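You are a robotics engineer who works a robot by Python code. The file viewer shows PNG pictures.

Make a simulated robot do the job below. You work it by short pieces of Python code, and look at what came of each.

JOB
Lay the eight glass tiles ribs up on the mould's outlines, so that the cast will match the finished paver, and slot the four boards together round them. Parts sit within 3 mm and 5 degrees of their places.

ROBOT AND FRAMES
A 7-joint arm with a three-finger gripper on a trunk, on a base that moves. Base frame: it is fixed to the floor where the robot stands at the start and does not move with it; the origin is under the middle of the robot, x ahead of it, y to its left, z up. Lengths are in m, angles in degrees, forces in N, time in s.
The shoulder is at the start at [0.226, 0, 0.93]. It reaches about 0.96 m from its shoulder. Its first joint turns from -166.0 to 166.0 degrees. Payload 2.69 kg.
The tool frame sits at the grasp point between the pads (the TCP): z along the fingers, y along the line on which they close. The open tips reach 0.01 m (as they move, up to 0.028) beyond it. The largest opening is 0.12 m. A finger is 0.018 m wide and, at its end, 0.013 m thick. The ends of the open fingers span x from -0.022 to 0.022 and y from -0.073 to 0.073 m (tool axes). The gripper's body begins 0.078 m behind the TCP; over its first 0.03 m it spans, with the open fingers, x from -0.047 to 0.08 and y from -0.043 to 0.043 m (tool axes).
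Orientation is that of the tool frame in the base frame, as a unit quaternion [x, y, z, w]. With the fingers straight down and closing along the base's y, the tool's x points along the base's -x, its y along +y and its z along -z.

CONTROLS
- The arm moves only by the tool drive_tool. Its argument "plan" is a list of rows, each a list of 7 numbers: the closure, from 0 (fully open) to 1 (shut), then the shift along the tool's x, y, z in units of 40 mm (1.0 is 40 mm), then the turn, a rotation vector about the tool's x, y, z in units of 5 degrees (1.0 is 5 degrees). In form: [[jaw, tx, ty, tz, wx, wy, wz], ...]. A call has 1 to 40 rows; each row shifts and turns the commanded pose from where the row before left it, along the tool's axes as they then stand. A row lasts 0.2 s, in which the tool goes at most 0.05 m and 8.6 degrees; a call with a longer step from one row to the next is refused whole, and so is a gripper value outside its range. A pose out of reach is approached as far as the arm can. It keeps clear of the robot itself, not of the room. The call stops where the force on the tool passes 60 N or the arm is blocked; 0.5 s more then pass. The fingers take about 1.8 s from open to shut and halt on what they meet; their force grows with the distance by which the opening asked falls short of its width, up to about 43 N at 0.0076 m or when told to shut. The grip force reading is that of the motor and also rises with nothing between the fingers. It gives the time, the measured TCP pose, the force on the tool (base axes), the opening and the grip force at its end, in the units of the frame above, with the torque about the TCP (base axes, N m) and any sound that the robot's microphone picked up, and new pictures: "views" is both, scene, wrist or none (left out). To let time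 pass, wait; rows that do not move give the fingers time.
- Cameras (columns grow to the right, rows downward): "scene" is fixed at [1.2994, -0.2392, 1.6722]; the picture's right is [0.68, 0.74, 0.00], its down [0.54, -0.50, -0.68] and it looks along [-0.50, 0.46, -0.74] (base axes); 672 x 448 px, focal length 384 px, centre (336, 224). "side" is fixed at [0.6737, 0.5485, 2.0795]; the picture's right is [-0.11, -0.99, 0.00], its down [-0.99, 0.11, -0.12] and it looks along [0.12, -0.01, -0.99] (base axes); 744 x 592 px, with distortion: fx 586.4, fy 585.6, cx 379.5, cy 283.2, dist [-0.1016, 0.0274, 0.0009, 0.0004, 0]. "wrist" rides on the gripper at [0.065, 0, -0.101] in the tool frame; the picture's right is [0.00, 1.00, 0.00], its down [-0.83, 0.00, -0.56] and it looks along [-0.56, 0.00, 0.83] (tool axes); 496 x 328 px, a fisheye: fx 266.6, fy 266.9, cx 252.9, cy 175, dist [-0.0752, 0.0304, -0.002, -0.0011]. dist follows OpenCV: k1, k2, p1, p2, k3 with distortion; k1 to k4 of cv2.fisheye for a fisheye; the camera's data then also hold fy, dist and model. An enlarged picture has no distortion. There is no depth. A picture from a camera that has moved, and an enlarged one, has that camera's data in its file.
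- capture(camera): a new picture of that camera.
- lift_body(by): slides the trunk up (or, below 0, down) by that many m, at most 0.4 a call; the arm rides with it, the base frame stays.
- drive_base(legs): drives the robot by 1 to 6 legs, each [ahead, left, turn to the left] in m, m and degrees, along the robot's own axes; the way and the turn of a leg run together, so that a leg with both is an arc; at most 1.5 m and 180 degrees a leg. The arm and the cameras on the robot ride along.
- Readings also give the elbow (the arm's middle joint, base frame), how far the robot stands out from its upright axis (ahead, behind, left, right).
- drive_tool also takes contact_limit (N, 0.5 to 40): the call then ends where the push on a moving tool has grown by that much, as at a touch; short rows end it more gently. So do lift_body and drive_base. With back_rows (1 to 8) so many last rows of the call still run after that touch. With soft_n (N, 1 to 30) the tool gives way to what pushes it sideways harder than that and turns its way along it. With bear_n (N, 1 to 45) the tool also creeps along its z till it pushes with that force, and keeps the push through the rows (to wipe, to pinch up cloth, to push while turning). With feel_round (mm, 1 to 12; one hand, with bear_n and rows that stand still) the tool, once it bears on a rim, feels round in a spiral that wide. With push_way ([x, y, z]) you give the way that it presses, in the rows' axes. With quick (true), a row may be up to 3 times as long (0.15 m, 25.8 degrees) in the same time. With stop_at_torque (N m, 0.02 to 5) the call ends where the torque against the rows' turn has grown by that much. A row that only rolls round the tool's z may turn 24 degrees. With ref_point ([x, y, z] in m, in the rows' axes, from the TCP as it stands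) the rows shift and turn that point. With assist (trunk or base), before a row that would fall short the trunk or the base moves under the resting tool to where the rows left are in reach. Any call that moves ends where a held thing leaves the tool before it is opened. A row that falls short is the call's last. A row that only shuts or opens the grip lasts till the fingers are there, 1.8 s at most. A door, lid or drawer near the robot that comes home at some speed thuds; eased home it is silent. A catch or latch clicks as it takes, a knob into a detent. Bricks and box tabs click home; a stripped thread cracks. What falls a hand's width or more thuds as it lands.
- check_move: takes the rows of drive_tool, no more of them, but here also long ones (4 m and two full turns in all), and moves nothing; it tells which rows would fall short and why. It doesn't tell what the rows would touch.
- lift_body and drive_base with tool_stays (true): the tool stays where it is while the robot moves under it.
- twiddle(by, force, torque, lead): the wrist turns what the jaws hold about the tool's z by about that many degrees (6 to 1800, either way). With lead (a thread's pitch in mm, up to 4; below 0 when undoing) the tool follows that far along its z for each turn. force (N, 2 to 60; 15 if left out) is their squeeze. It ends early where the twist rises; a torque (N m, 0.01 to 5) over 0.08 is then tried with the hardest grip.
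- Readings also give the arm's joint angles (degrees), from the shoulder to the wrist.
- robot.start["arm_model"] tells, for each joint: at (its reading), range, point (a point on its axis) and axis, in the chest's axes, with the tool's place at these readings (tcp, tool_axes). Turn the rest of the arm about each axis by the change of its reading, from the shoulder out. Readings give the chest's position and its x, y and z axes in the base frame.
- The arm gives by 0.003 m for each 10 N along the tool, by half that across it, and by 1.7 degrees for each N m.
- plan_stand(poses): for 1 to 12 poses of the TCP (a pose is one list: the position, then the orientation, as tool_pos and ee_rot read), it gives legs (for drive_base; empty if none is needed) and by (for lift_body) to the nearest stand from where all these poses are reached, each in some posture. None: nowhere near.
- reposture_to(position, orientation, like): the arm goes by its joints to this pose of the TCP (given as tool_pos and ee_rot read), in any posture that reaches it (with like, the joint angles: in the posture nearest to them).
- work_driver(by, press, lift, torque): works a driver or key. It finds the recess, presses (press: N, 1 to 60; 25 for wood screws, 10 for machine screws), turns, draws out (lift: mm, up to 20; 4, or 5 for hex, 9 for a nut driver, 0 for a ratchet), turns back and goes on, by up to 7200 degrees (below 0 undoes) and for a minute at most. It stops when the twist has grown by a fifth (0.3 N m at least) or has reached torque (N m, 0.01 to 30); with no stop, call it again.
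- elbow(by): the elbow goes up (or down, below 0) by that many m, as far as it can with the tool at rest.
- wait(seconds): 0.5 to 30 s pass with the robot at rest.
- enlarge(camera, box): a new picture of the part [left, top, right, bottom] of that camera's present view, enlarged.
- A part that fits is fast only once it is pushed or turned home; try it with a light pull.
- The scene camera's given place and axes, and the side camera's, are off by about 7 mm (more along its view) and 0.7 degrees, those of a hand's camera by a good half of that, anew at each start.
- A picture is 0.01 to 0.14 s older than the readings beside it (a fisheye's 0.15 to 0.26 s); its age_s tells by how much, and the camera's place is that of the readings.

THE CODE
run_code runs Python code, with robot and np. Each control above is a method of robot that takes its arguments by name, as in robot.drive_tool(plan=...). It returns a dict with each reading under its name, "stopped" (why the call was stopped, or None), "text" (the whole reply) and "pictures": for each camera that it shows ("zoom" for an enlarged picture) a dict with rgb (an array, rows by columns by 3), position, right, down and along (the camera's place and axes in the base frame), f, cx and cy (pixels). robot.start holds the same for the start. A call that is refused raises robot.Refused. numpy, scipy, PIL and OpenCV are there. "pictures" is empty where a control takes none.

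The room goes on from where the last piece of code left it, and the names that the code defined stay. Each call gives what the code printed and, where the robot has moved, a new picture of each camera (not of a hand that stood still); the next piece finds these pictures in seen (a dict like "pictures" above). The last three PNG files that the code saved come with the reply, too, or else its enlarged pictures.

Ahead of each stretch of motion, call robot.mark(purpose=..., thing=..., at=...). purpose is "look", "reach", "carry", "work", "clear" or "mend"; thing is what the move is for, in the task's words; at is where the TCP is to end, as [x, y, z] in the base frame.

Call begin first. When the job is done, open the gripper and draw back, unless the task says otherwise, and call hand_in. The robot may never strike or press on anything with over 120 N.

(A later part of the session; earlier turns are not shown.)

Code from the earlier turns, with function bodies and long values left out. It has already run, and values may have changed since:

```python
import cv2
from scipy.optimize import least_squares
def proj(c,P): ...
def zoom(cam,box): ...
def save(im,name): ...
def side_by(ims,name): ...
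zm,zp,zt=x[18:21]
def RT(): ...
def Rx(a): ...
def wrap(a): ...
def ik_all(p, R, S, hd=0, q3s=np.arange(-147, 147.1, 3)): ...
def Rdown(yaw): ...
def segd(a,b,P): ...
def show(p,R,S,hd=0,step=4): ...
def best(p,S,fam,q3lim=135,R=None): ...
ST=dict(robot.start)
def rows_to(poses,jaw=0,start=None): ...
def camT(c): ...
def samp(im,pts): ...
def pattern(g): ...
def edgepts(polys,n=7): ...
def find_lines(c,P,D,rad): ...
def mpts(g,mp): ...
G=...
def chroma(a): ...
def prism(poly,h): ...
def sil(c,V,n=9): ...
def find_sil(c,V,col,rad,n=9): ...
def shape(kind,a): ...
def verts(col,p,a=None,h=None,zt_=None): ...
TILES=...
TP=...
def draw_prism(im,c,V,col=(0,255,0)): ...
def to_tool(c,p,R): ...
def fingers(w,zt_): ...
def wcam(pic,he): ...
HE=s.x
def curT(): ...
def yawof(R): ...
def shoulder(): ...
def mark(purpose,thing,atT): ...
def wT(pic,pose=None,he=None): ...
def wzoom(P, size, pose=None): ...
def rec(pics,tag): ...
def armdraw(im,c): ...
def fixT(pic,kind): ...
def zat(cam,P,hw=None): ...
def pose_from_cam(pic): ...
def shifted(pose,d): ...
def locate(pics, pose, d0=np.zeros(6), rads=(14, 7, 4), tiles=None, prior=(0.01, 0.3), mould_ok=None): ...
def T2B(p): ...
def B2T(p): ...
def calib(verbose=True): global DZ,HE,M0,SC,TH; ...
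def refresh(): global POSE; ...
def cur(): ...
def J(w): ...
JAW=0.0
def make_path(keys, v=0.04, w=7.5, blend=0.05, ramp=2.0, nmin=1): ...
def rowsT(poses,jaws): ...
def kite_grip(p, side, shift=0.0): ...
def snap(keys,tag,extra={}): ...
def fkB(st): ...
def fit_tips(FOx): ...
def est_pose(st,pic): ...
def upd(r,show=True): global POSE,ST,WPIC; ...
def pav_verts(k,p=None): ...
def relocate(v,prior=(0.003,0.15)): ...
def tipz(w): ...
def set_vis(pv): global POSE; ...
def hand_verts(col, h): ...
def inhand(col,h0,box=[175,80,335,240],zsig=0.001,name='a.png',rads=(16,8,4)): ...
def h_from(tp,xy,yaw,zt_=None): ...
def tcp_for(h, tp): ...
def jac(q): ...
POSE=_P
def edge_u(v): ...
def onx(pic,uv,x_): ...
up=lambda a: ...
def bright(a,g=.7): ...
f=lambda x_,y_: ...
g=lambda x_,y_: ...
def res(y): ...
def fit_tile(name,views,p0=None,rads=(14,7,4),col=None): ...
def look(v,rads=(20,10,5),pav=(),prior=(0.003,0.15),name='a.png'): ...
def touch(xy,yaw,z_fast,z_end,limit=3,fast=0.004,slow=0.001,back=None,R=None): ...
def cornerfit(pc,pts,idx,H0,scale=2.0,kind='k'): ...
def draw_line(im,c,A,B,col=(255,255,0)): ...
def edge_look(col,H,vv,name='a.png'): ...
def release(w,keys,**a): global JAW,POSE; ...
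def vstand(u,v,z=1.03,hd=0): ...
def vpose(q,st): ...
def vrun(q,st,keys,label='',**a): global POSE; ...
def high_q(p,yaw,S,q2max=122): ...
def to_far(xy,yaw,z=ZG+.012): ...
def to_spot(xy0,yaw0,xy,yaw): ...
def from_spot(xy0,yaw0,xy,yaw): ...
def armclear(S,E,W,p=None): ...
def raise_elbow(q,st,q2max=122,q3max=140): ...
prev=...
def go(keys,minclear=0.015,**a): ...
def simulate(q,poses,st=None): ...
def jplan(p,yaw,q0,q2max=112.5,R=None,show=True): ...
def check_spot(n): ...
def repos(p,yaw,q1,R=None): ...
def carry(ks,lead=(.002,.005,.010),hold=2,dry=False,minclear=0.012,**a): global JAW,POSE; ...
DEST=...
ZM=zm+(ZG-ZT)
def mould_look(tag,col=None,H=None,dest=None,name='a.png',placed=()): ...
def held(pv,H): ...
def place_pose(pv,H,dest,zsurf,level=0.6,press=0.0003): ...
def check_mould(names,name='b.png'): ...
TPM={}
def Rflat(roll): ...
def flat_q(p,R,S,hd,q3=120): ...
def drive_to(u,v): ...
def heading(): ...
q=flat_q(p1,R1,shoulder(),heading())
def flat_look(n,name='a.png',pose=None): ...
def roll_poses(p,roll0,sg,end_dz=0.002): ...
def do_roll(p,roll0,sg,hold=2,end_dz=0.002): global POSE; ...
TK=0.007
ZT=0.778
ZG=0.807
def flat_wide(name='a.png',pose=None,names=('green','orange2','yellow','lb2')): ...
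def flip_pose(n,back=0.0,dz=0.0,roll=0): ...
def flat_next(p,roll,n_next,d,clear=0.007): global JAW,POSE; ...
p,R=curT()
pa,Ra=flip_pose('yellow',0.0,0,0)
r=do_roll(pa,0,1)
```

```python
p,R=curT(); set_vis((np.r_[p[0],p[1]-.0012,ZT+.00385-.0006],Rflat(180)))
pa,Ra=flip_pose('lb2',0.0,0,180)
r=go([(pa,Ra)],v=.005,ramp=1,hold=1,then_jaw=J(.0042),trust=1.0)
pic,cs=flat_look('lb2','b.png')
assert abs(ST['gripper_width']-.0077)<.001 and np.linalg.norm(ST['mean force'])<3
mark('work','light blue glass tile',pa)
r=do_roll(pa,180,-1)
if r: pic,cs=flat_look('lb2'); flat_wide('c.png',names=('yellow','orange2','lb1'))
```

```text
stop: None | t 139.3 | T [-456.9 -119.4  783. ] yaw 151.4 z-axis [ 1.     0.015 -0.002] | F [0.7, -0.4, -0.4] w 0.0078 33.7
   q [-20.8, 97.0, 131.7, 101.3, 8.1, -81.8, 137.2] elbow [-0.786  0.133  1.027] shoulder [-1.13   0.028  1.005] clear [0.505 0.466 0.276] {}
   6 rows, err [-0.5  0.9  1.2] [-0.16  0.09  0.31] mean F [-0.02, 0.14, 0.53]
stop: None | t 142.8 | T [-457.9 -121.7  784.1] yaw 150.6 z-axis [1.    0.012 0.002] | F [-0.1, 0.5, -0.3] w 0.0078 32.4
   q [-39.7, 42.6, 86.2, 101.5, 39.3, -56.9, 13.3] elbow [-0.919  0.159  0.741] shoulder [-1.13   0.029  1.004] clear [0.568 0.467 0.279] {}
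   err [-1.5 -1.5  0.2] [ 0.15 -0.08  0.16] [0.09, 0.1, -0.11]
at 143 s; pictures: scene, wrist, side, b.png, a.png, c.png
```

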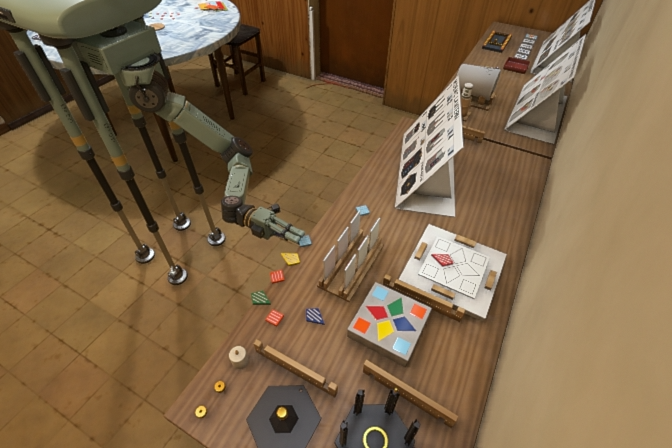

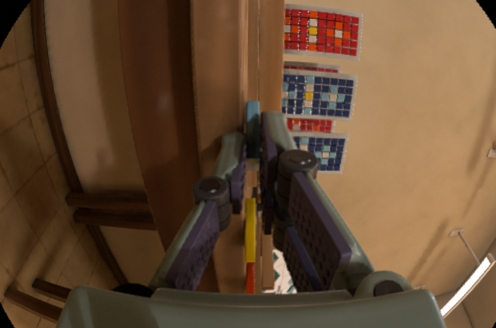

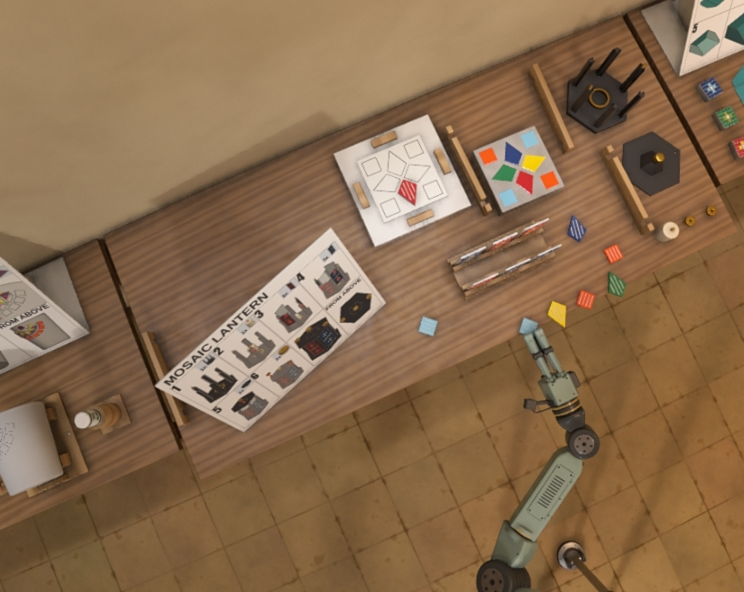

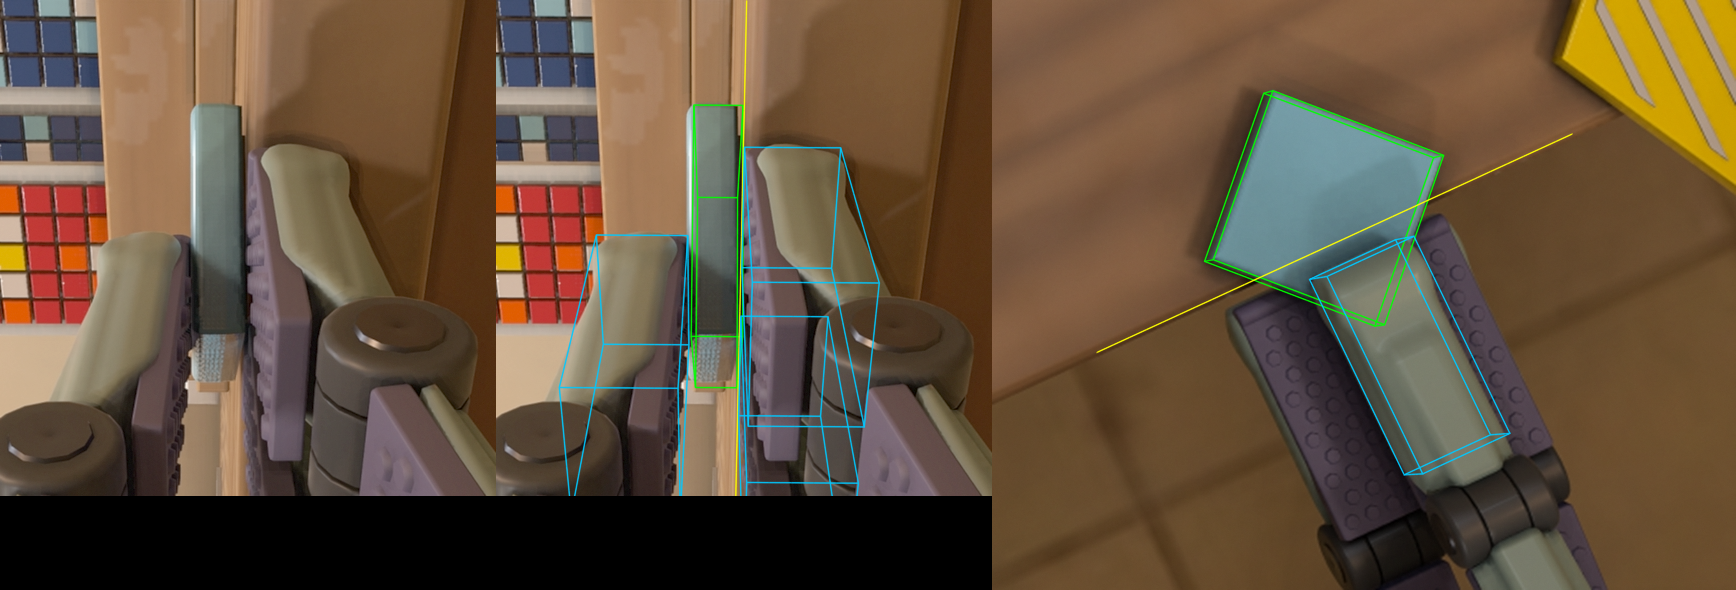

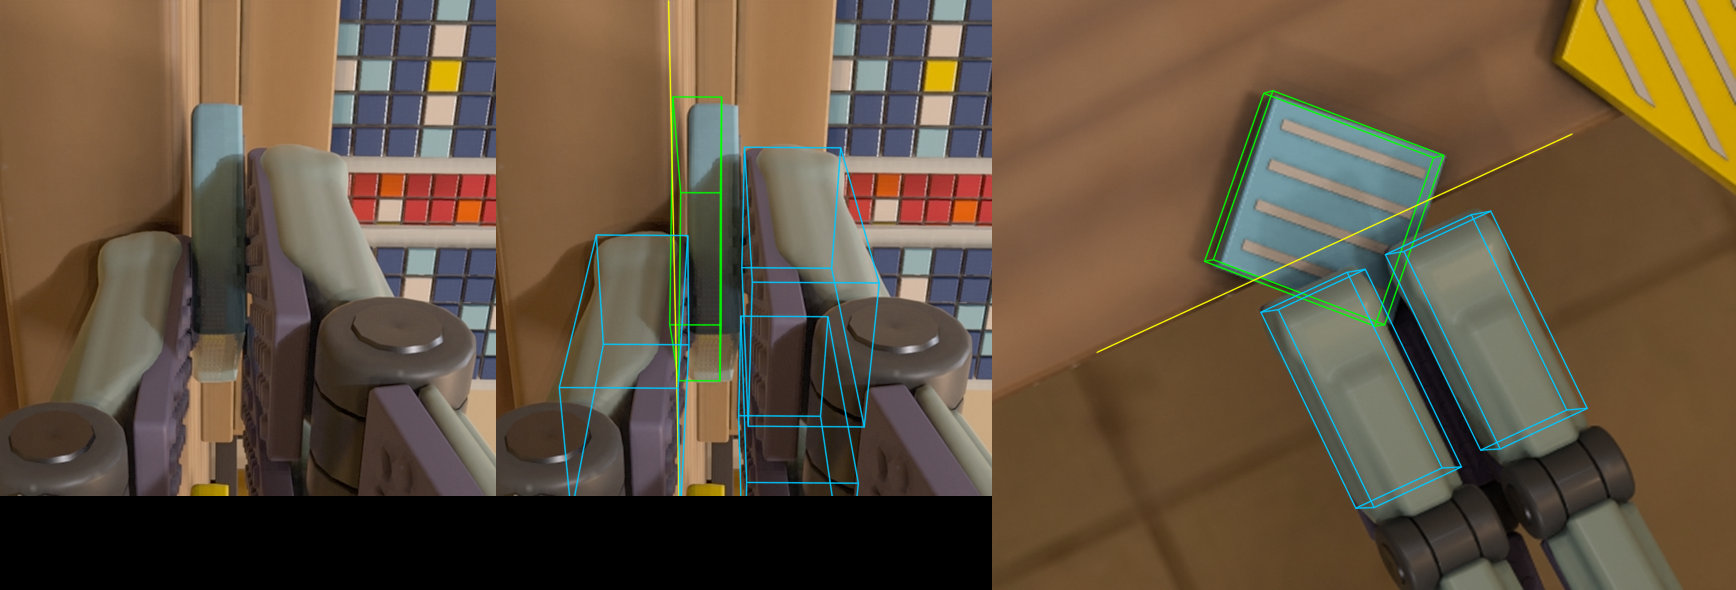

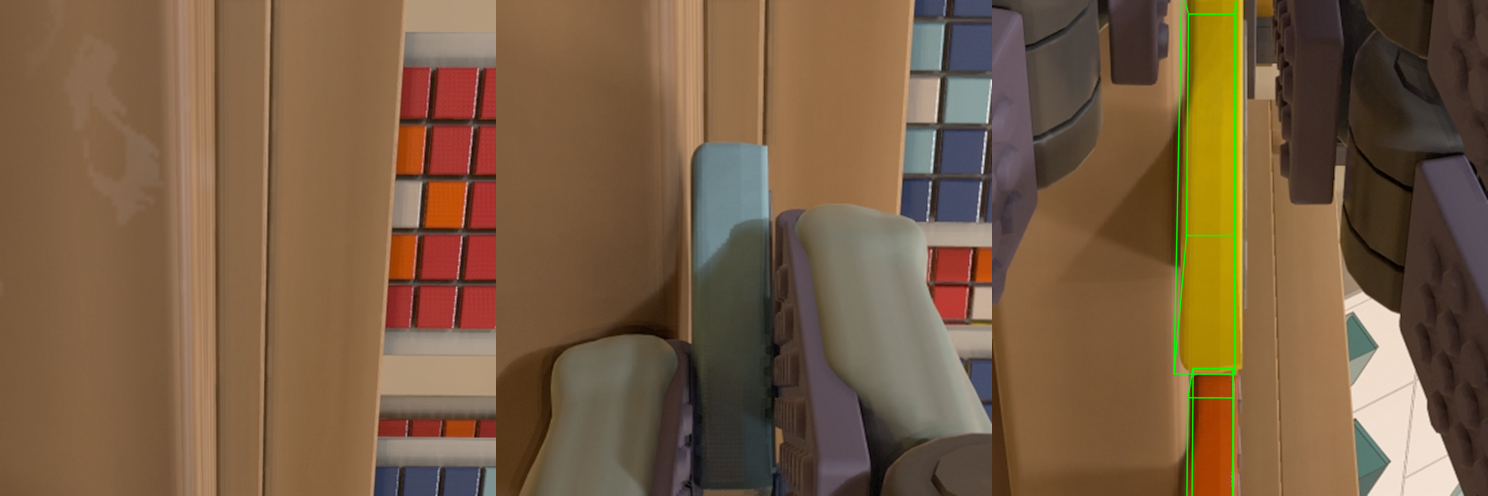

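```python
mark('clear','light blue glass tile',curT()[0]-[.06,0,0])
pb=flat_next(curT()[0]-[0,0,.0007],0,None,[.0010,0,-.0016])
for n in ('green','orange2','yellow','lb2'): check_spot(n)
c=zat('side',[-.42,-.23,ZT],70); save(c['rgb'],'a.png')
CS=G[1]
DEST.update({'lb2':np.array([CS,CS,0.]),'lb1':np.array([-CS,-CS,0.]),'orange2':np.array([-CS,CS,0.]),'orange1':np.array([CS,-CS,0.])})
for SM in (np.array([-.535,.17,1.03]),np.array([-.545,.15,1.03])):
    stM=vstand(*SM); print(SM); ZH=.945; first=True
    for n,y0,y1 in (('yellow',151.8,61.3),('green',209.6,118.7),('blue',-40,-28.7),('lb2',45,0),('orange2',45,90),('orange1',1,-90+360)):
        a=TP[n][:2]; b=DEST[n][:2]
        if first: q=high_q([*a,.87],y0,SM,111); qM=q.copy(); print(np.round(q)); q=vrun(q,stM,[([*a,ZG],y0)],n); first=False
        else: q=vrun(q,stM,[([*prev[0],ZH-.04],prev[1]),([-.15,-.1,ZH],(prev[1]+y0)/2),([*a,ZH-.02],y0),([*a,ZG],y0)],n,blend=.06)
        q=vrun(q,stM,[([*a,ZH-.02],y0),([-.2,-.12,ZH],(y0+y1)/2),([*b,.89],y1),([*b,ZM],y1)],'  place',blend=.06); prev=(b,y1)
```

```text
stop: None | t 145.2 | T [-516.6 -120.6  781.7] yaw -99.1 z-axis [ 1.     0.011 -0.003] | F [0.5, 0.5, -0.1] w 0.0221 0.1
   q [-48.6, 38.3, 94.5, 112.0, 41.8, -60.7, 16.8] elbow [-0.958  0.171  0.718] shoulder [-1.13   0.029  1.004] clear [0.603 0.518 0.315] {}
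   err [ 0.3  1.2 -0.1]
green [-415.4 -346.6] 0.7 74 0.95
   inside the edge by 8.2
orange2 [-416.3 -267. ] 225.7 76 0.64
   inside the edge by 8.0
yellow [-417.1 -195.8] 181.0 76 0.36
   inside the edge by 7.9
lb2 [-419.1 -120.7] 226.4 76 0.23
   inside the edge by 6.6
[-0.535  0.17   1.03 ]
[   7.  111.   88.  126.   72.   80. -103.]
yellow     n=4 card [111. 121. 315.] q [   9.  107.   96.  127.   80.   75. -106.] marg [155.  14.  51.  20.  84.  36.  66.] Ez 1.13 err 0
  place    n=19 card [-24. -29. 106.] q [-31.  88.  83.  92.  91.  97.  58.] marg [133.  12.  52.  20.  73.  13.  67.] Ez 1.02 err 0
green      n=27 card [-21. -25. 106.] q [  29.  104.  101.   97.   77.   78. -154.] marg [133.  12.  46.  39.  73.  12.  18.] Ez 1.11 err 0
  place    n=20 card [-17. -13. 167.] q [-22.  91.  86.  87.  89.  94.  -3.] marg [135.  12.  47.  36.  75.  16.  19.] Ez 1.04 err 0
blue       n=28 card [-14.  -9. 166.] q [ 16.  88.  86.  90.  92.  94. 114.] marg [142.  26.  61.  43.  72.  12.  58.] Ez 1.02 err 0
  place    n=18 card [-23. -29. 150.] q [-24.  89.  84.  81.  92.  96. 151.] marg [140.  26.  61.  38.  72.  12.  21.] Ez 1.03 err 0
lb2        n=19 card [-20. -26. 151.] q [ -2. 105.  93. 140.  83.  77.  -2.] marg [140.  15.  54.   7.  73.  12.  20.] Ez 1.12 err 0
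  place    n=19 card [-20. -40. 119.] q [-28.  90.  85.  80.  91.  95. 129.] marg [136.  15.  56.   7.  73.  14.  43.] Ez 1.03 err 0
orange2    n=21 card [-17. -34. 121.] q [ 18. 101.  95. 114.  82.  81.   4.] marg [136.  16.  52.  33.  74.  13.  43.] Ez 1.10 err 0
  place    n=18 card [10. -2. 67.] q [-39.  97.  90. 105.  83.  89.  24.] marg [125.  15.  53.  33.  81.  21. 147.] Ez 1.07 err 0
orange1    n=21 card [13.  4. 66.] q [28. 94. 93. 87. 85. 87. 65.] marg [125.  20.  54.  41.  79.  18. 106.] Ez 1.06 err 0
  place    n=43 card [ 41.  33. 192.] q [ -13.  106.  107.   71.   69.   80. -144.] marg [136.  12.  40.  38.  79.  20.  28.] Ez 1.12 err 0
[-0.545  0.15   1.03 ]
[   3.  109.   86.  129.   73.   81. -103.]
yellow     n=4 card [103. 113. 315.] q [   5.  105.   95.  130.   81.   77. -105.] marg [159.  16.  52.  17.  83.  34.  67.] Ez 1.12 err 0
  place    n=19 card [-10. -21. 106.] q [-33.  88.  82.  91.  92.  98.  61.] marg [131.  13.  54.  17.  72.  12.  67.] Ez 1.02 err 0
green      n=27 card [ -8. -18. 106.] q [  26.  104.  100.  101.   78.   78. -154.] marg [131.  12.  47.  37.  73.  12.  18.] Ez 1.11 err 0
  place    n=20 card [ -5.  -5. 167.] q [-24.  91.  85.  86.  89.  95.  -1.] marg [138.  12.  48.  34.  75.  16.  18.] Ez 1.04 err 0
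blue       n=28 card [ -2.  -1. 166.] q [ 12.  88.  86.  93.  92.  94. 114.] marg [140.  26.  61.  42.  72.  12.  58.] Ez 1.02 err 0
  place    n=18 card [ -9. -20. 150.] q [-25.  89.  84.  80.  92.  96. 154.] marg [138.  26.  61.  37.  72.  12.  18.] Ez 1.03 err 0
lb2        n=19 card [ -6. -16. 151.] q [ -6. 105.  92. 143.  83.  77.  -0.] marg [139.  14.  55.   4.  73.  12.  18.] Ez 1.12 err 0
  place    n=19 card [ -6. -36. 119.] q [-30.  90.  85.  78.  91.  95. 132.] marg [134.  15.  57.   5.  73.  14.  40.] Ez 1.03 err 0
orange2    n=21 card [ -3. -29. 121.] q [ 15. 102.  95. 117.  82.  80.   4.] marg [134.  16.  52.  30.  74.  13.  40.] Ez 1.10 err 0
  place    n=18 card [26.  5. 67.] q [-41.  97.  90. 103.  83.  89.  27.] marg [123.  15.  53.  30.  81.  21. 144.] Ez 1.07 err 0
orange1    n=21 card [29. 10. 66.] q [24. 95. 93. 91. 85. 87. 65.] marg [123.  20.  54.  40.  79.  18. 107.] Ez 1.06 err 0
  place    n=43 card [ 50.  40. 192.] q [ -15.  106.  107.   70.   69.   80. -141.] marg [140.  12.  40.  36.  80.  20.  31.] Ez 1.12 err 0
at 145 s; pictures: scene, wrist, side, b.png, a.png
```

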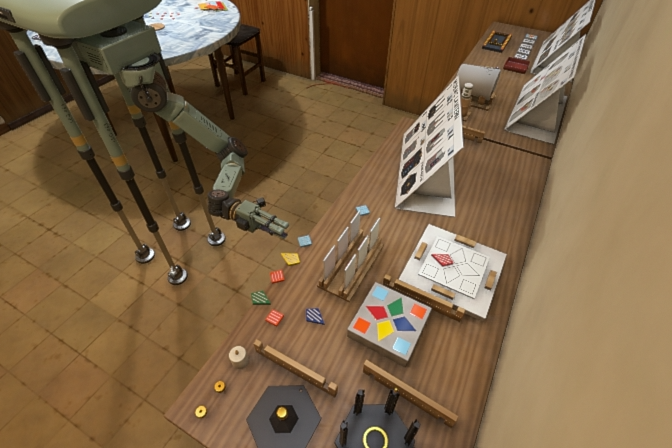

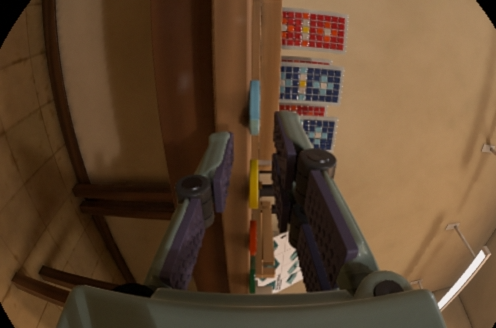

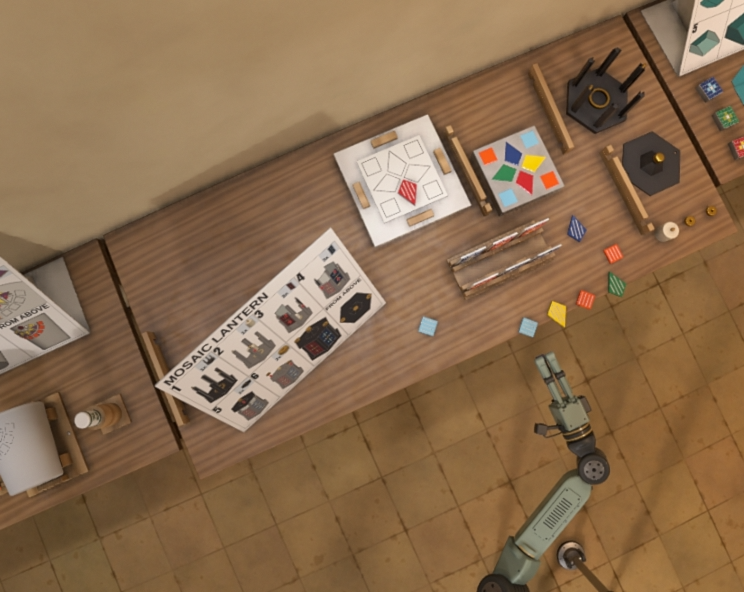

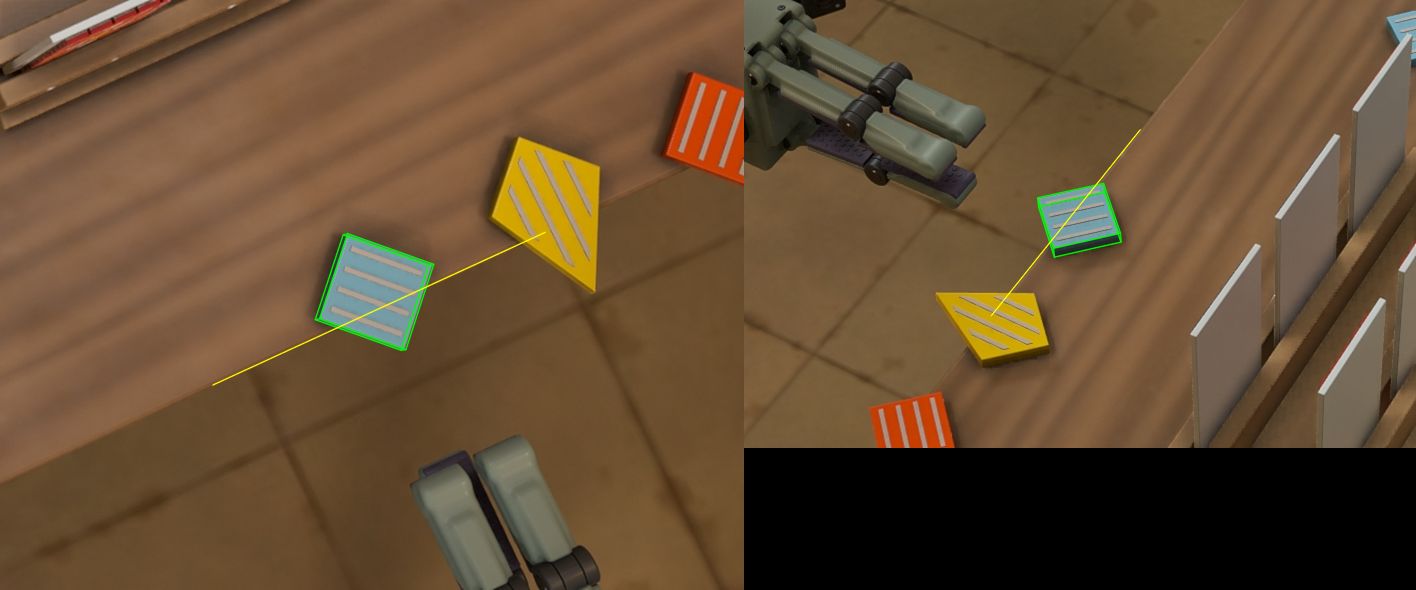

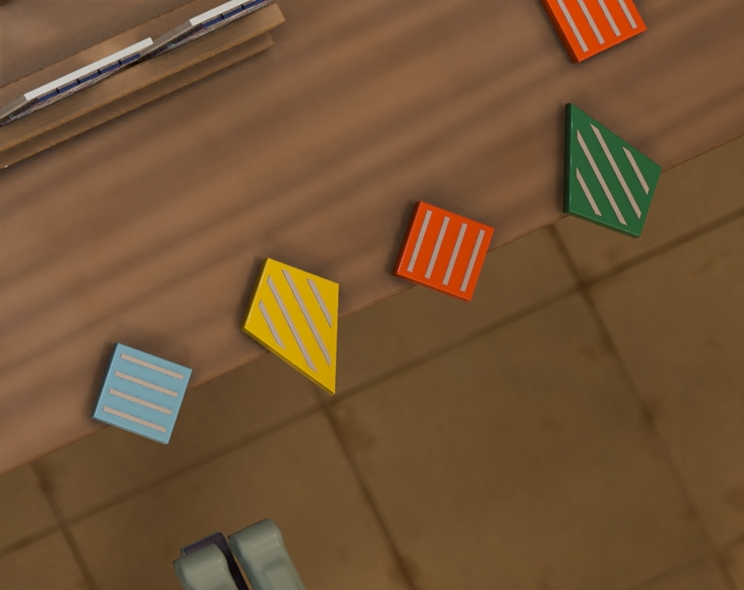

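```python
def simM(SM):
    stM=vstand(*SM); print(SM); ZH=.945; first=True
    for n,y0,y1 in (('yellow',151.8,61.3),('green',209.6,118.7),('blue',-40,-28.7),('lb2',136,180),('orange2',135,90),('orange1',1,0),('lb1',48,90)):
        a=TP[n][:2]; b=DEST[n][:2]
        if first: q=high_q([*a,.87],y0,SM,111); qM=q.copy(); print(np.round(q)); q=vrun(q,stM,[([*a,ZG],y0)],n); first=False
        elif n=='lb1': q=vrun(q,stM,[([*prev[0],.89],prev[1]),([*a,.88],y0),([*a,ZG],y0)],n,blend=.06)
        else: q=vrun(q,stM,[([*prev[0],ZH-.05],prev[1]),([-.17,-.1,ZH],(prev[1]+y0)/2),([*a,ZH-.02],y0),([*a,ZG],y0)],n,blend=.06)
        if n=='lb1': q=vrun(q,stM,[([*a,.88],y0),([*b,.88],y1),([*b,ZM],y1)],'  place',blend=.06)
        else: q=vrun(q,stM,[([*a,ZH-.02],y0),([-.2,-.12,ZH],(y0+y1)/2),([*b,.89],y1),([*b,ZM],y1)],'  place',blend=.06)
        prev=(b,y1)
    return qM
for SM in (np.array([-.625,.10,1.03]),np.array([-.615,.09,1.03])): qM=simM(SM)
```

```text
[-0.625  0.1    1.03 ]
[-12. 110.  86. 130.  72.  80. -88.]
yellow     n=4 card [141. 151. 315.] q [-10. 106.  95. 131.  81.  76. -91.] marg [152.  15.  52.  16.  83.  35.  81.] Ez 1.13 err 0
  place    n=19 card [ 76.  26. 106.] q [-29.  91.  86.  71.  90.  95.  77.] marg [133.  12.  53.  16.  74.  15.  81.] Ez 1.04 err 0
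green      n=27 card [ 79.  30. 106.] q [  13.  105.   99.  106.   78.   77. -146.] marg [133.  12.  48.  39.  74.  15.  26.] Ez 1.12 err 0
  place    n=20 card [ 79.  59. 167.] q [-22.  92.  87.  68.  89.  93.  15.] marg [137.  12.  49.  39.  75.  16.  27.] Ez 1.05 err 0
blue       n=28 card [ 82.  62. 166.] q [  3.  88.  86.  92.  92.  94. 125.] marg [137.  26.  60.  48.  72.  12.  47.] Ez 1.02 err 0
  place    n=18 card [ 79.  46. 150.] q [-20.  92.  87.  57.  90.  94. 171.] marg [137.  26.  60.  45.  73.  12.   0.] Ez 1.04 err 0
lb2        n=29 card [ 81.  49. 149.] q [-24. 107.  93. 142.  82.  74. -72.] marg [133.  12.  54.   5.  74.  12.   0.] Ez 1.14 err 0
  place    n=19 card [ 93.  31. 119.] q [-22.  97.  98.  52.  80.  89. -30.] marg [133.  12.  49.   5.  84.  23. 100.] Ez 1.07 err 0
orange2    n=20 card [ 96.  34. 119.] q [  1. 105.  97. 120.  80.  77. -74.] marg [134.  12.  50.  27.  84.  22.  98.] Ez 1.12 err 0
  place    n=18 card [89. 31. 67.] q [-38.  93.  87.  86.  87.  93.  42.] marg [126.  13.  52.  27.  77.  17.  98.] Ez 1.05 err 0
orange1    n=21 card [92. 35. 67.] q [13. 92. 90. 93. 88. 90. 73.] marg [126.  23.  57.  45.  76.  14.  98.] Ez 1.04 err 0
  place    n=20 card [ 87.  82. 192.] q [-10.  92.  85.  45.  92.  94. 145.] marg [139.  24.  58.  42.  72.  12.  27.] Ez 1.04 err 0
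lb1        n=15 card [88. 73. 55.] q [-68.  86.  86. 143.  89.  95.  57.] marg [96. 29. 61.  4. 72. 15. 27.] Ez 1.01 err 0
  place    n=13 card [80. 69. 56.] q [-26.  93.  88.  82.  88.  93.  34.] marg [ 97.  28.  59.   5.  76.  16. 115.] Ez 1.05 err 0
[-0.615  0.09   1.03 ]
[-13. 110.  85. 132.  72.  80. -90.]
yellow     n=4 card [135. 145. 315.] q [-11. 106.  95. 134.  81.  76. -93.] marg [151.  15.  52.  13.  83.  35.  79.] Ez 1.13 err 0
  place    n=19 card [ 70.  23. 106.] q [-32.  90.  85.  74.  91.  95.  76.] marg [131.  13.  54.  13.  73.  14.  80.] Ez 1.04 err 0
green      n=27 card [ 73.  27. 106.] q [  12.  105.   99.  108.   78.   77. -148.] marg [131.  12.  48.  37.  73.  14.  24.] Ez 1.12 err 0
  place    n=20 card [ 71.  53. 167.] q [-24.  92.  86.  71.  90.  94.  14.] marg [135.  12.  49.  36.  74.  16.  25.] Ez 1.04 err 0
blue       n=28 card [ 74.  56. 166.] q [  2.  88.  86.  95.  91.  94. 123.] marg [135.  26.  61.  45.  73.  12.  49.] Ez 1.02 err 0
  place    n=18 card [ 72.  40. 150.] q [-23.  92.  87.  62.  90.  94. 170.] marg [135.  26.  60.  42.  73.  12.   2.] Ez 1.04 err 0
lb2        n=29 card [ 74.  44. 149.] q [-25. 108.  93. 144.  82.  74. -74.] marg [131.  12.  54.   3.  74.  12.   2.] Ez 1.14 err 0
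  place    n=19 card [ 89.  26. 119.] q [-25.  98.  97.  57.  80.  88. -31.] marg [131.  12.  50.   3.  84.  23.  99.] Ez 1.07 err 0
orange2    n=20 card [ 92.  30. 119.] q [  0. 105.  96. 123.  80.  77. -76.] marg [131.  12.  50.  24.  84.  22.  96.] Ez 1.12 err 0
  place    n=18 card [85. 30. 67.] q [-41.  92.  87.  89.  88.  93.  42.] marg [123.  13.  52.  24.  76.  17.  96.] Ez 1.04 err 0
orange1    n=21 card [87. 34. 67.] q [12. 92. 90. 96. 88. 90. 71.] marg [123.  24.  57.  42.  76.  14. 100.] Ez 1.04 err 0
  place    n=20 card [ 76.  71. 192.] q [-13.  91.  85.  51.  92.  95. 142.] marg [137.  24.  58.  40.  72.  12.  29.] Ez 1.04 err 0
lb1        n=15 card [79. 69. 55.] q [-70.  86.  86. 144.  89.  96.  58.] marg [94. 29. 61.  3. 72. 15. 29.] Ez 1.01 err 0
  place    n=13 card [76. 66. 56.] q [-28.  93.  88.  85.  87.  93.  33.] marg [ 94.  28.  59.   3.  77.  16. 114.] Ez 1.05 err 0
at 145 s; pictures: none, as the robot has not moved
```

```python
SM=np.array([-.625,.10,1.03]); S=shoulder()
xy,yaw,wd=kite_grip(TP['green'],-1,shift=-0.002); yaw%=360; print(xy,yaw)
rel=np.r_[xy,ZG+.09]-SM; tgt=S+rel
sol=[s_ for s_ in ik_all(tgt,Rdown(yaw),S,heading(),np.arange(60,120,1.)) if s_[0][5]>0 and s_[0][1]<=109]; q1=max(sol,key=lambda s_:s_[2][2])[0]; q0=np.array(ST['joint angles']); print(tgt,np.round(q1))
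p0=curT()[0]
for a in np.linspace(0,1,13):
    qq=q0*(1-a)+q1*a; pp,RR=vpose(qq,ST); pp=B2T(pp); print(np.round(pp,3),np.round((RT().T@RR)[:,2],2),'dev %.3f'%segd(p0,tgt,pp[None]))
```

```text
[-0.4138 -0.3423] 209.44078638921303
[-0.9187 -0.4136  0.8713] [  11.  108.   89.  104.   72.   87. -144.]
[-0.516 -0.12   0.782] [ 1.    0.01 -0.  ] dev 0.001
[-0.521 -0.199  0.829] [ 0.96 -0.26  0.14] dev 0.072
[-0.548 -0.28   0.867] [ 0.82 -0.53  0.23] dev 0.127
[-0.595 -0.354  0.892] [ 0.61 -0.75  0.25] dev 0.160
[-0.655 -0.416  0.904] [ 0.35 -0.91  0.2 ] dev 0.172
[-0.721 -0.461  0.902] [ 0.09 -0.99  0.08] dev 0.164
[-0.786 -0.488  0.89 ] [-0.15 -0.98 -0.09] dev 0.141
[-0.842 -0.497  0.872] [-0.33 -0.9  -0.29] dev 0.112
[-0.885 -0.491  0.854] [-0.44 -0.75 -0.5 ] dev 0.086
[-0.912 -0.476  0.84 ] [-0.45 -0.56 -0.7 ] dev 0.070
[-0.924 -0.455  0.835] [-0.37 -0.36 -0.86] dev 0.055
[-0.924 -0.434  0.845] [-0.21 -0.16 -0.96] dev 0.034
[-0.918 -0.416  0.871] [ 0.  0. -1.] dev 0.002
at 145 s; pictures: none, as the robot has not moved
```

```python
mark('reach','green glass tile',[*xy,ZG])
r=repos(tgt,yaw,q1)
r=upd(robot.lift_body(by=float(ST['trunk travel left (down, up)'][1]-0.008)))
r=drive_to(*SM[:2])
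```

```text
stop: None | t 149.0 | T [-918.5 -413.9  871.6] yaw -150.4 z-axis [-0.001 -0.001 -1.   ] | F [0.2, 0.2, 0.1] w 0.0221 0.0
   q [10.7, 108.8, 89.8, 104.0, 71.6, 85.6, -143.7] elbow [-0.801 -0.074  1.124] shoulder [-1.13   0.029  1.007] clear [0.623 0.633 0.81 ] {}
stop: None | t 149.9 | T [-919.3 -413.9  893. ] yaw -150.6 z-axis [-0.002 -0.    -1.   ] | F [1.2, -0.3, 0.9] w 0.0221 0.0
   q [10.7, 109.1, 89.5, 103.9, 71.2, 85.9, -143.5] elbow [-0.802 -0.072  1.142] shoulder [-1.131  0.028  1.026] clear [0.632 0.642 0.815] {}
leg [0.5058 0.0731 0.    ] -0.13620775651546427
stop: None | t 153.1 | T [-417.5 -348.2  894.5] yaw -150.9 z-axis [-0.003 -0.    -1.   ] | F [-0.2, 0.0, -0.5] w 0.0221 0.0
   q [10.7, 109.1, 89.5, 103.8, 71.2, 85.9, -143.5] elbow [-0.301 -0.006  1.144] shoulder [-0.625  0.096  1.026] clear [0.233 0.243 0.476] {}
at 153 s; pictures: scene, wrist, side
```

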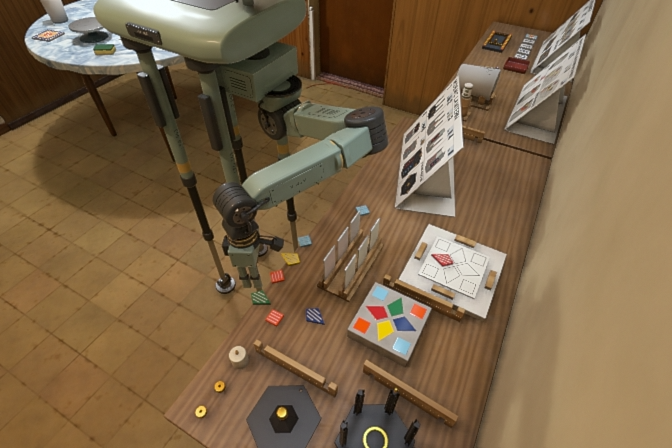

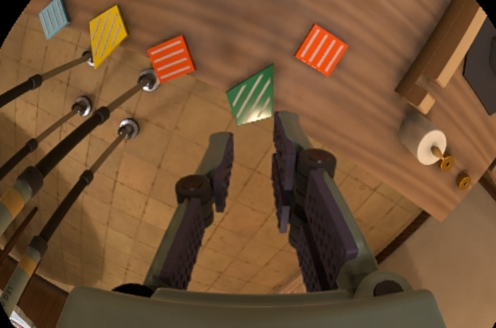

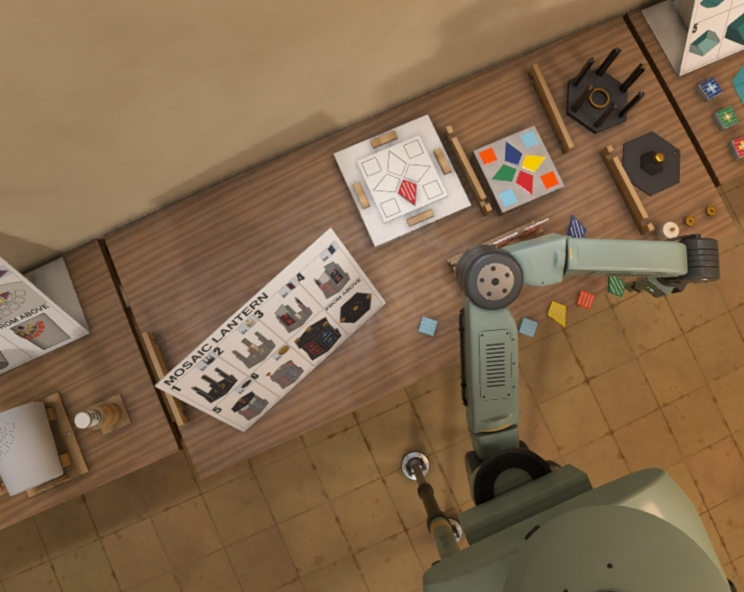

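```python
v=snap(['green','orange1','orange2'],'M3'); pv=look(v,rads=(14,7,4),name='b.png')
p_,R_=curT(); set_vis((np.r_[(pv[0][:2]*.8+p_[:2]*.2),.5*pv[0][2]+.5*p_[2]],R_))
r=go([([*xy,ZG+.035],yaw,J(.054)),([*xy,ZG+.008],yaw)],v=.022,blend=.02,hold=0)
r=go([([*xy,ZG+.0002],yaw)],v=.004,ramp=1,hold=1,then_jaw=J(.0365))
h0=h_from(TP['green'],xy,yaw,.0275); print(h0); H=inhand('green',h0,zsig=.0003)
```

```text
vision-reading [-0.6 -0.7  1.3] [0.09 0.05 0.15] pose [-418.1 -348.9  895.8] n [21, 38, 38]
stop: None | t 154.9 | T [-413.9 -341.6  814.5] yaw -150.4 z-axis [-0.003  0.    -1.   ] | F [0.3, -0.8, -0.1] w 0.0537 0.1
   q [10.6, 104.1, 97.0, 106.8, 78.2, 79.4, -145.6] elbow [-0.287 -0.003  1.107] shoulder [-0.625  0.096  1.027] clear [0.206 0.216 0.446] {}
   6 rows, err [-0.   0.7 -0.5] [0.   0.14 0.13] mean F None
stop: None | t 156.8 | T [-414.2 -342.4  807.9] yaw -150.4 z-axis [-0.003 -0.002 -1.   ] | F [0.4, 0.0, 2.8] w 0.0404 16.0
   q [10.8, 103.6, 97.6, 106.9, 78.9, 78.8, -145.8] elbow [-0.288 -0.009  1.107] shoulder [-0.625  0.096  1.027] clear [0.211 0.221 0.445] {}
   6 rows, err [-0.3 -0.1  0.7] [-0.13  0.14  0.15] mean F [0.41, -0.19, 1.66]
[-0.0035  0.003   0.0275 28.716 ]
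in hand [-8.44  3.07 32.67] 31.08 52 1.36
at 157 s; pictures: scene, wrist, side, b.png, a.png
```

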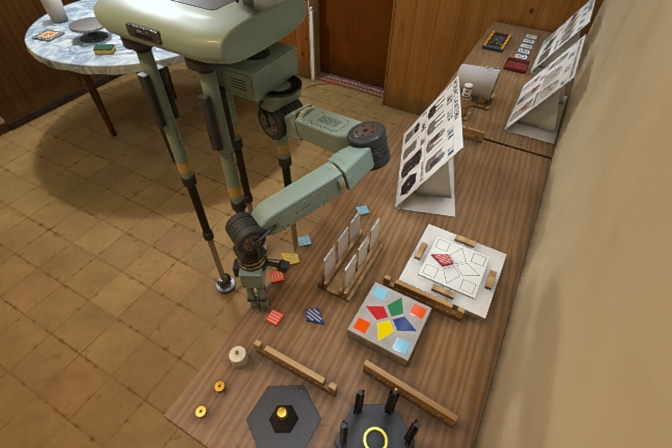

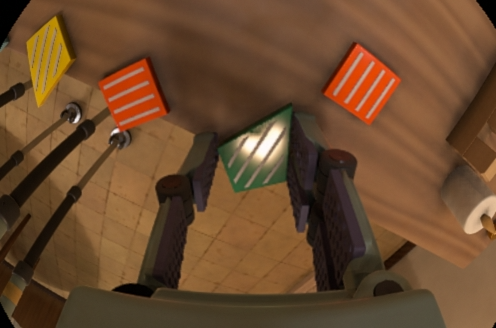

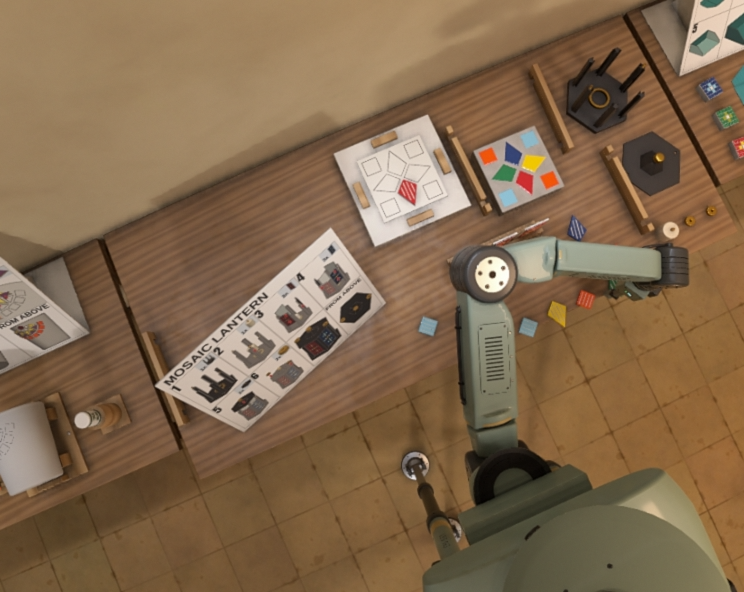

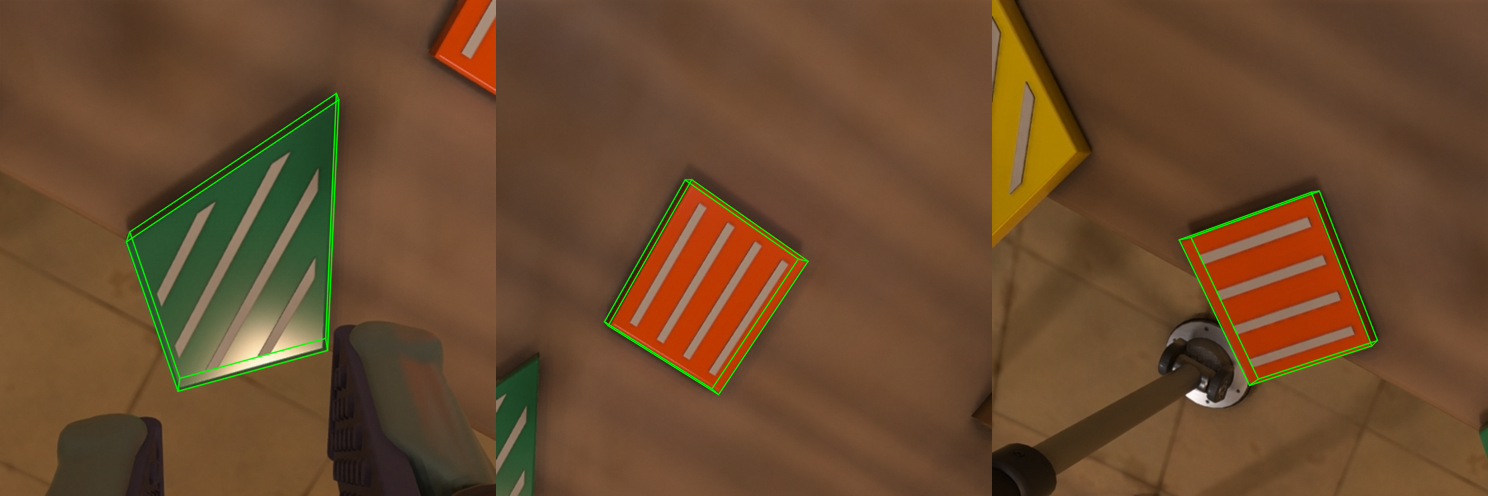

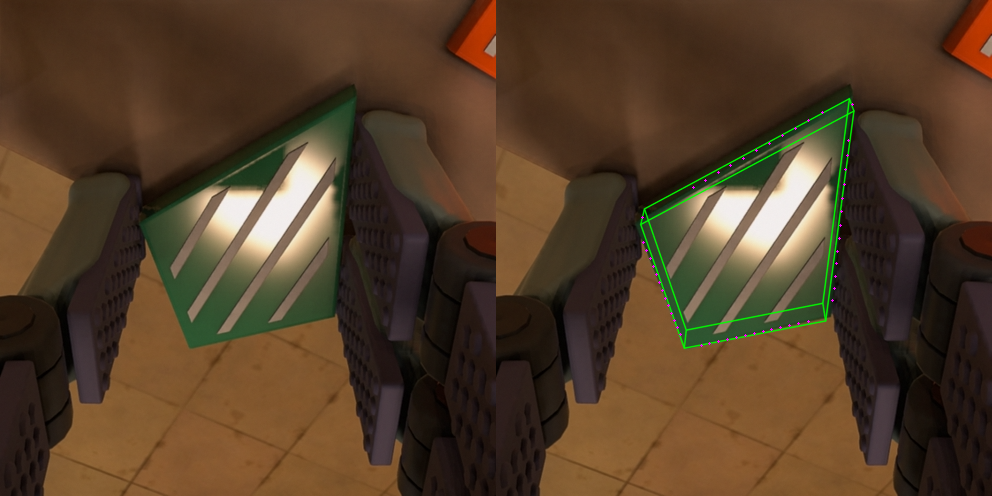

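```python
HZ=0.0277
def inhand_pts(col,h0,pts,box=[175,80,335,240],name='a.png'):
    # pts: {index of top corner: pixel}
    pic=zoom('wrist',box); c=wcam(pic,HE)
    def res(y): return np.ravel([proj(c,hand_verts(col,np.array([y[0],y[1],HZ,y[2]]))[i])[0]-uv for i,uv in pts.items()])
    s=least_squares(res,[h0[0],h0[1],h0[3]],x_scale=[.001,.001,1]); h=np.array([s.x[0],s.x[1],HZ,s.x[2]])
    im=pic['rgb'].copy(); draw_prism(im,c,hand_verts(col,h)); side_by([pic['rgb'],im],name); print('in hand',np.round(h[:3]*1000,2),round(h[3],2),np.round(s.fun,1)); return h
print(hand_verts('green',h0)[:4])
V=hand_verts('green',h0); iA=1 if V[1,1]>V[3,1] else 3
H=inhand_pts('green',h0,{0:(190,349),iA:(336,316),4-iA:(140,222),2:(356,99)},name='c.png')
H[1]=(H[1]+.003)/2; H[3]=(H[3]+28.716)/2
xy2,yaw2=tcp_for(H,DEST['green']); yaw2%=360; print(xy2,yaw2)
ZM=zm+HZ+TK/2; ZH=.945
mark('carry','green glass tile',[*xy2,ZM])
ks=[([xy[0]+.02,xy[1]+.005,.87],yaw-3),([-.27,-.27,ZH],180),([-.15,-.14,ZH],150),([*xy2,.885],yaw2),([*xy2,ZM+.012],yaw2)]
r=carry(ks,blend=.06,v=.036,ramp=3,dry=True)
```

```text
[[-0.0291 -0.011   0.024 ]
 [ 0.002  -0.0201  0.024 ]
 [ 0.0277  0.0201  0.024 ]
 [-0.02    0.0201  0.024 ]]
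in hand [-4.67  2.97 27.7 ] 29.15 [-0.2  1.  -0.5  1.7 -0.7  0.8  1.2 -2.4]
[ 0.0049 -0.0372] 118.93097369671653
26 rows; card [ 84.  65. 171.] end q [-22.  94.  87.  66.  88.  94.  16.] margins [141.  16.  49.  40.  76.  16.  26.]
NOT RUN every row is in reach
at 157 s; pictures: scene, wrist, side, c.png
```

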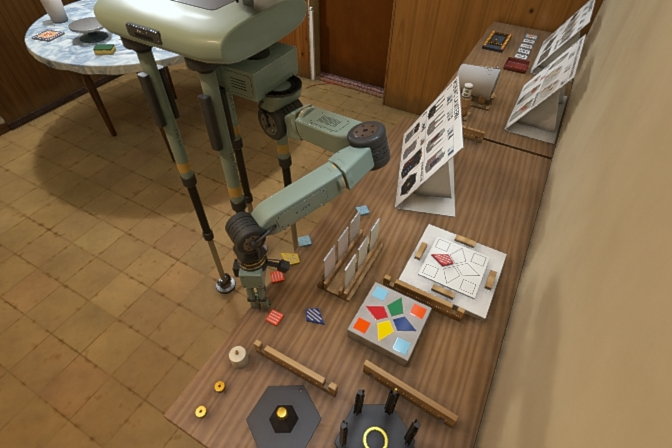

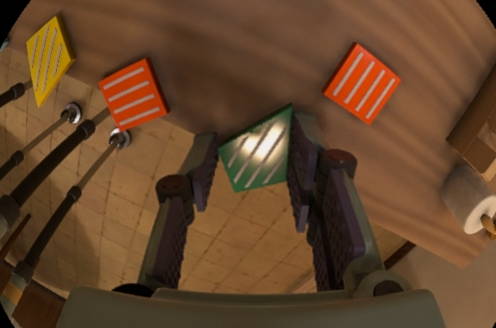

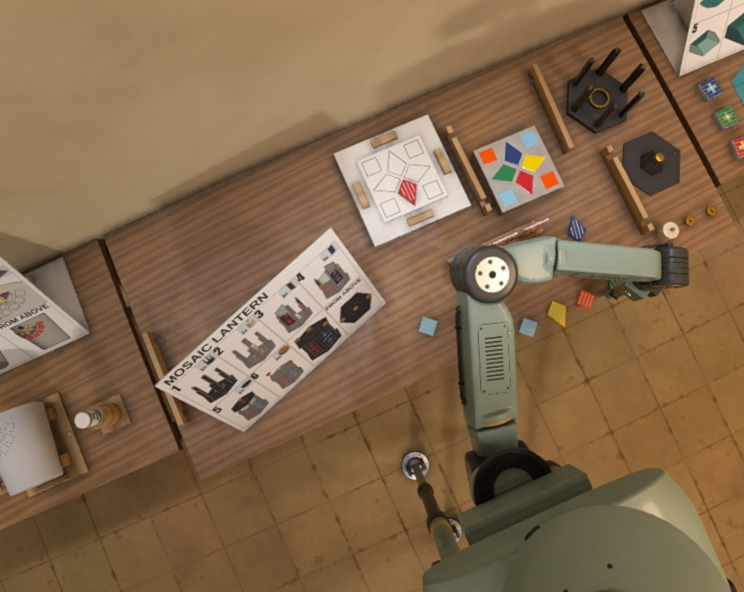

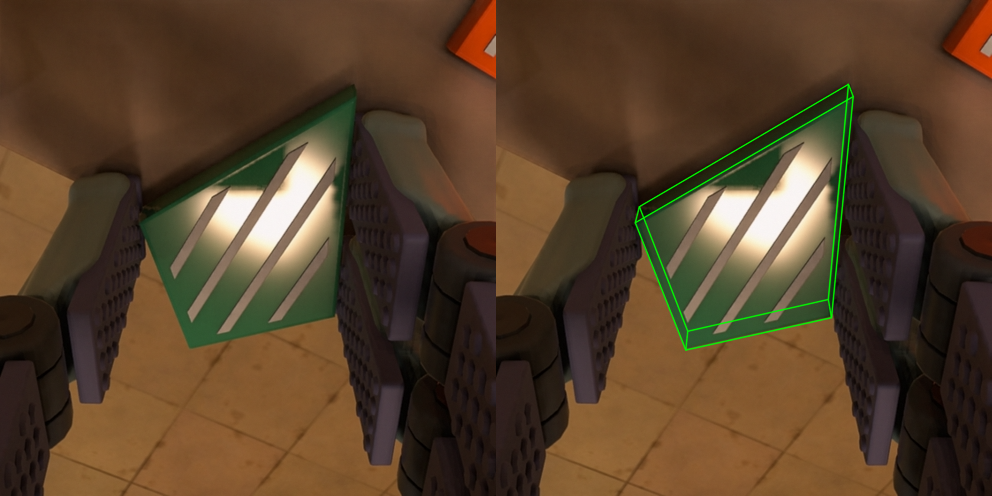

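```python
ks=[([xy[0]+.02,xy[1]+.003,.86],yaw-3),([-.19,-.31,.90],170),([*xy2,.885],yaw2),([*xy2,ZM+.012],yaw2)]
r=carry(ks,blend=.06,v=.036,ramp=3)
def free_mask(c,P):
    # outline points not hidden by or lying under tiles already laid
    ok=np.ones(len(P),bool)
    for n,p in TPM.items():
        V=verts(TILES[n][0],p,zt_=zm); V=(V-V.mean(0))*[1.12,1.12,1.3]+V.mean(0); uv=proj(c,V).astype(np.float32); hull=cv2.convexHull(uv)
        ok&=np.array([cv2.pointPolygonTest(hull,(float(a),float(b)),True)<-2 for a,b in proj(c,P)])
    return ok
def mould_look(tag,col=None,H=None,dest=None,name='a.png'):
    boxes={'mould1':[150,20,350,220],'mould2':[60,0,260,200],'mould3':[250,0,450,200],'mould4':[150,130,350,300]}
    pics={k:zoom('wrist',b) for k,b in boxes.items()}; v=rec(pics,tag); v['poseB']=(np.array(ST['tool_pos']),None); v['poseC']=est_pose(ST,WPIC)
    v['pose']=(B2T(v['poseC'][0]),RT().T@v['poseC'][1])
    def okf(c,P):
        ok=free_mask(c,P)
        if col:
            cw=dict(c); cw.update({k:v_ for k,v_ in wcam(c,HE).items() if k in('position','right','down','along')})
            V=hand_verts(col,H); V=(V-V.mean(0))*[1.1,1.1,1.6]+V.mean(0); hull=cv2.convexHull(proj(cw,V).astype(np.float32))
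            ok&=np.array([cv2.pointPolygonTest(hull,(float(a),float(b)),True)<-2 for a,b in proj(c,P)])
        return ok
    d,ob,s=locate(pics,v['pose'],rads=(14,7,4),prior=(0.004,0.2),mould_ok=okf); v['ob']=ob; d,pv=relocate(v,(0.004,0.3))
    print('vision-reading',np.round(d[:3]*1000,1),np.round(np.degrees(d[3:]),2),'pose',np.round(pv[0]*1000,1),'yaw %.2f'%yawof(pv[1]),np.round(pv[1][:,2],4),'n',[len(a[1]) for a in ob],'res %.2f'%np.median(abs(s.fun)))
    pic=pics['mould1']; im=pic['rgb'].copy(); c=wT(pic,pv)
    for pl_ in pattern(G): draw_prism(im,c,prism(pl_,0)+[0,0,zm],(0,200,255))
    for n,p in TPM.items(): draw_prism(im,c,verts(TILES[n][0],p,zt_=zm),(255,0,255))
    if col: draw_prism(im,wcam(pic,HE),hand_verts(col,H))
    side_by([pic['rgb'],im],name)
    if col:
        P,ang=held(pv,H); print('held tile at',np.round(P*1000,1),round(ang,1),' off by',np.round((P[:2]-dest[:2])*1000,1),round(float(wrap(ang-dest[2])),1),' gap',round((P[2]-TK/2-zm)*1000,1))
    return pv
if r: pv=mould_look('M4','green',H,DEST['green'])
```

```text
26 rows; card [ 91.  70. 171.] end q [-22.  96.  90.  66.  84.  92.  16.] margins [142.  18.  49.  40.  80.  20.  26.]
stop: None | t 162.1 | T [  4.7 -36.1 846. ] yaw 118.9 z-axis [ 0.007  0.004 -1.   ] | F [-1.2, 0.3, -0.9] w 0.0404 16.8
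   q [-21.7, 96.3, 90.6, 65.9, 84.4, 91.9, 16.3] elbow [-0.278  0.193  1.068] shoulder [-0.626  0.096  1.026] clear [0.093 0.071 0.172] {}
   err [-0.1  1.1 -0.6] [ 0.25 -0.37 -0.07]
vision-reading [-0.3 -3.1  1.3] [0.27 0.15 0.03] pose [  4.4 -39.1 847.3] yaw 118.89 [ 0.004   0.0091 -1.    ] n [64, 56, 10, 71] res 0.18
held tile at [ -0.3 -36.2 819.6] -90.0  off by [-0.3 -1.7] -0.0  gap 12.8
at 162 s; pictures: scene, wrist, side, a.png
```

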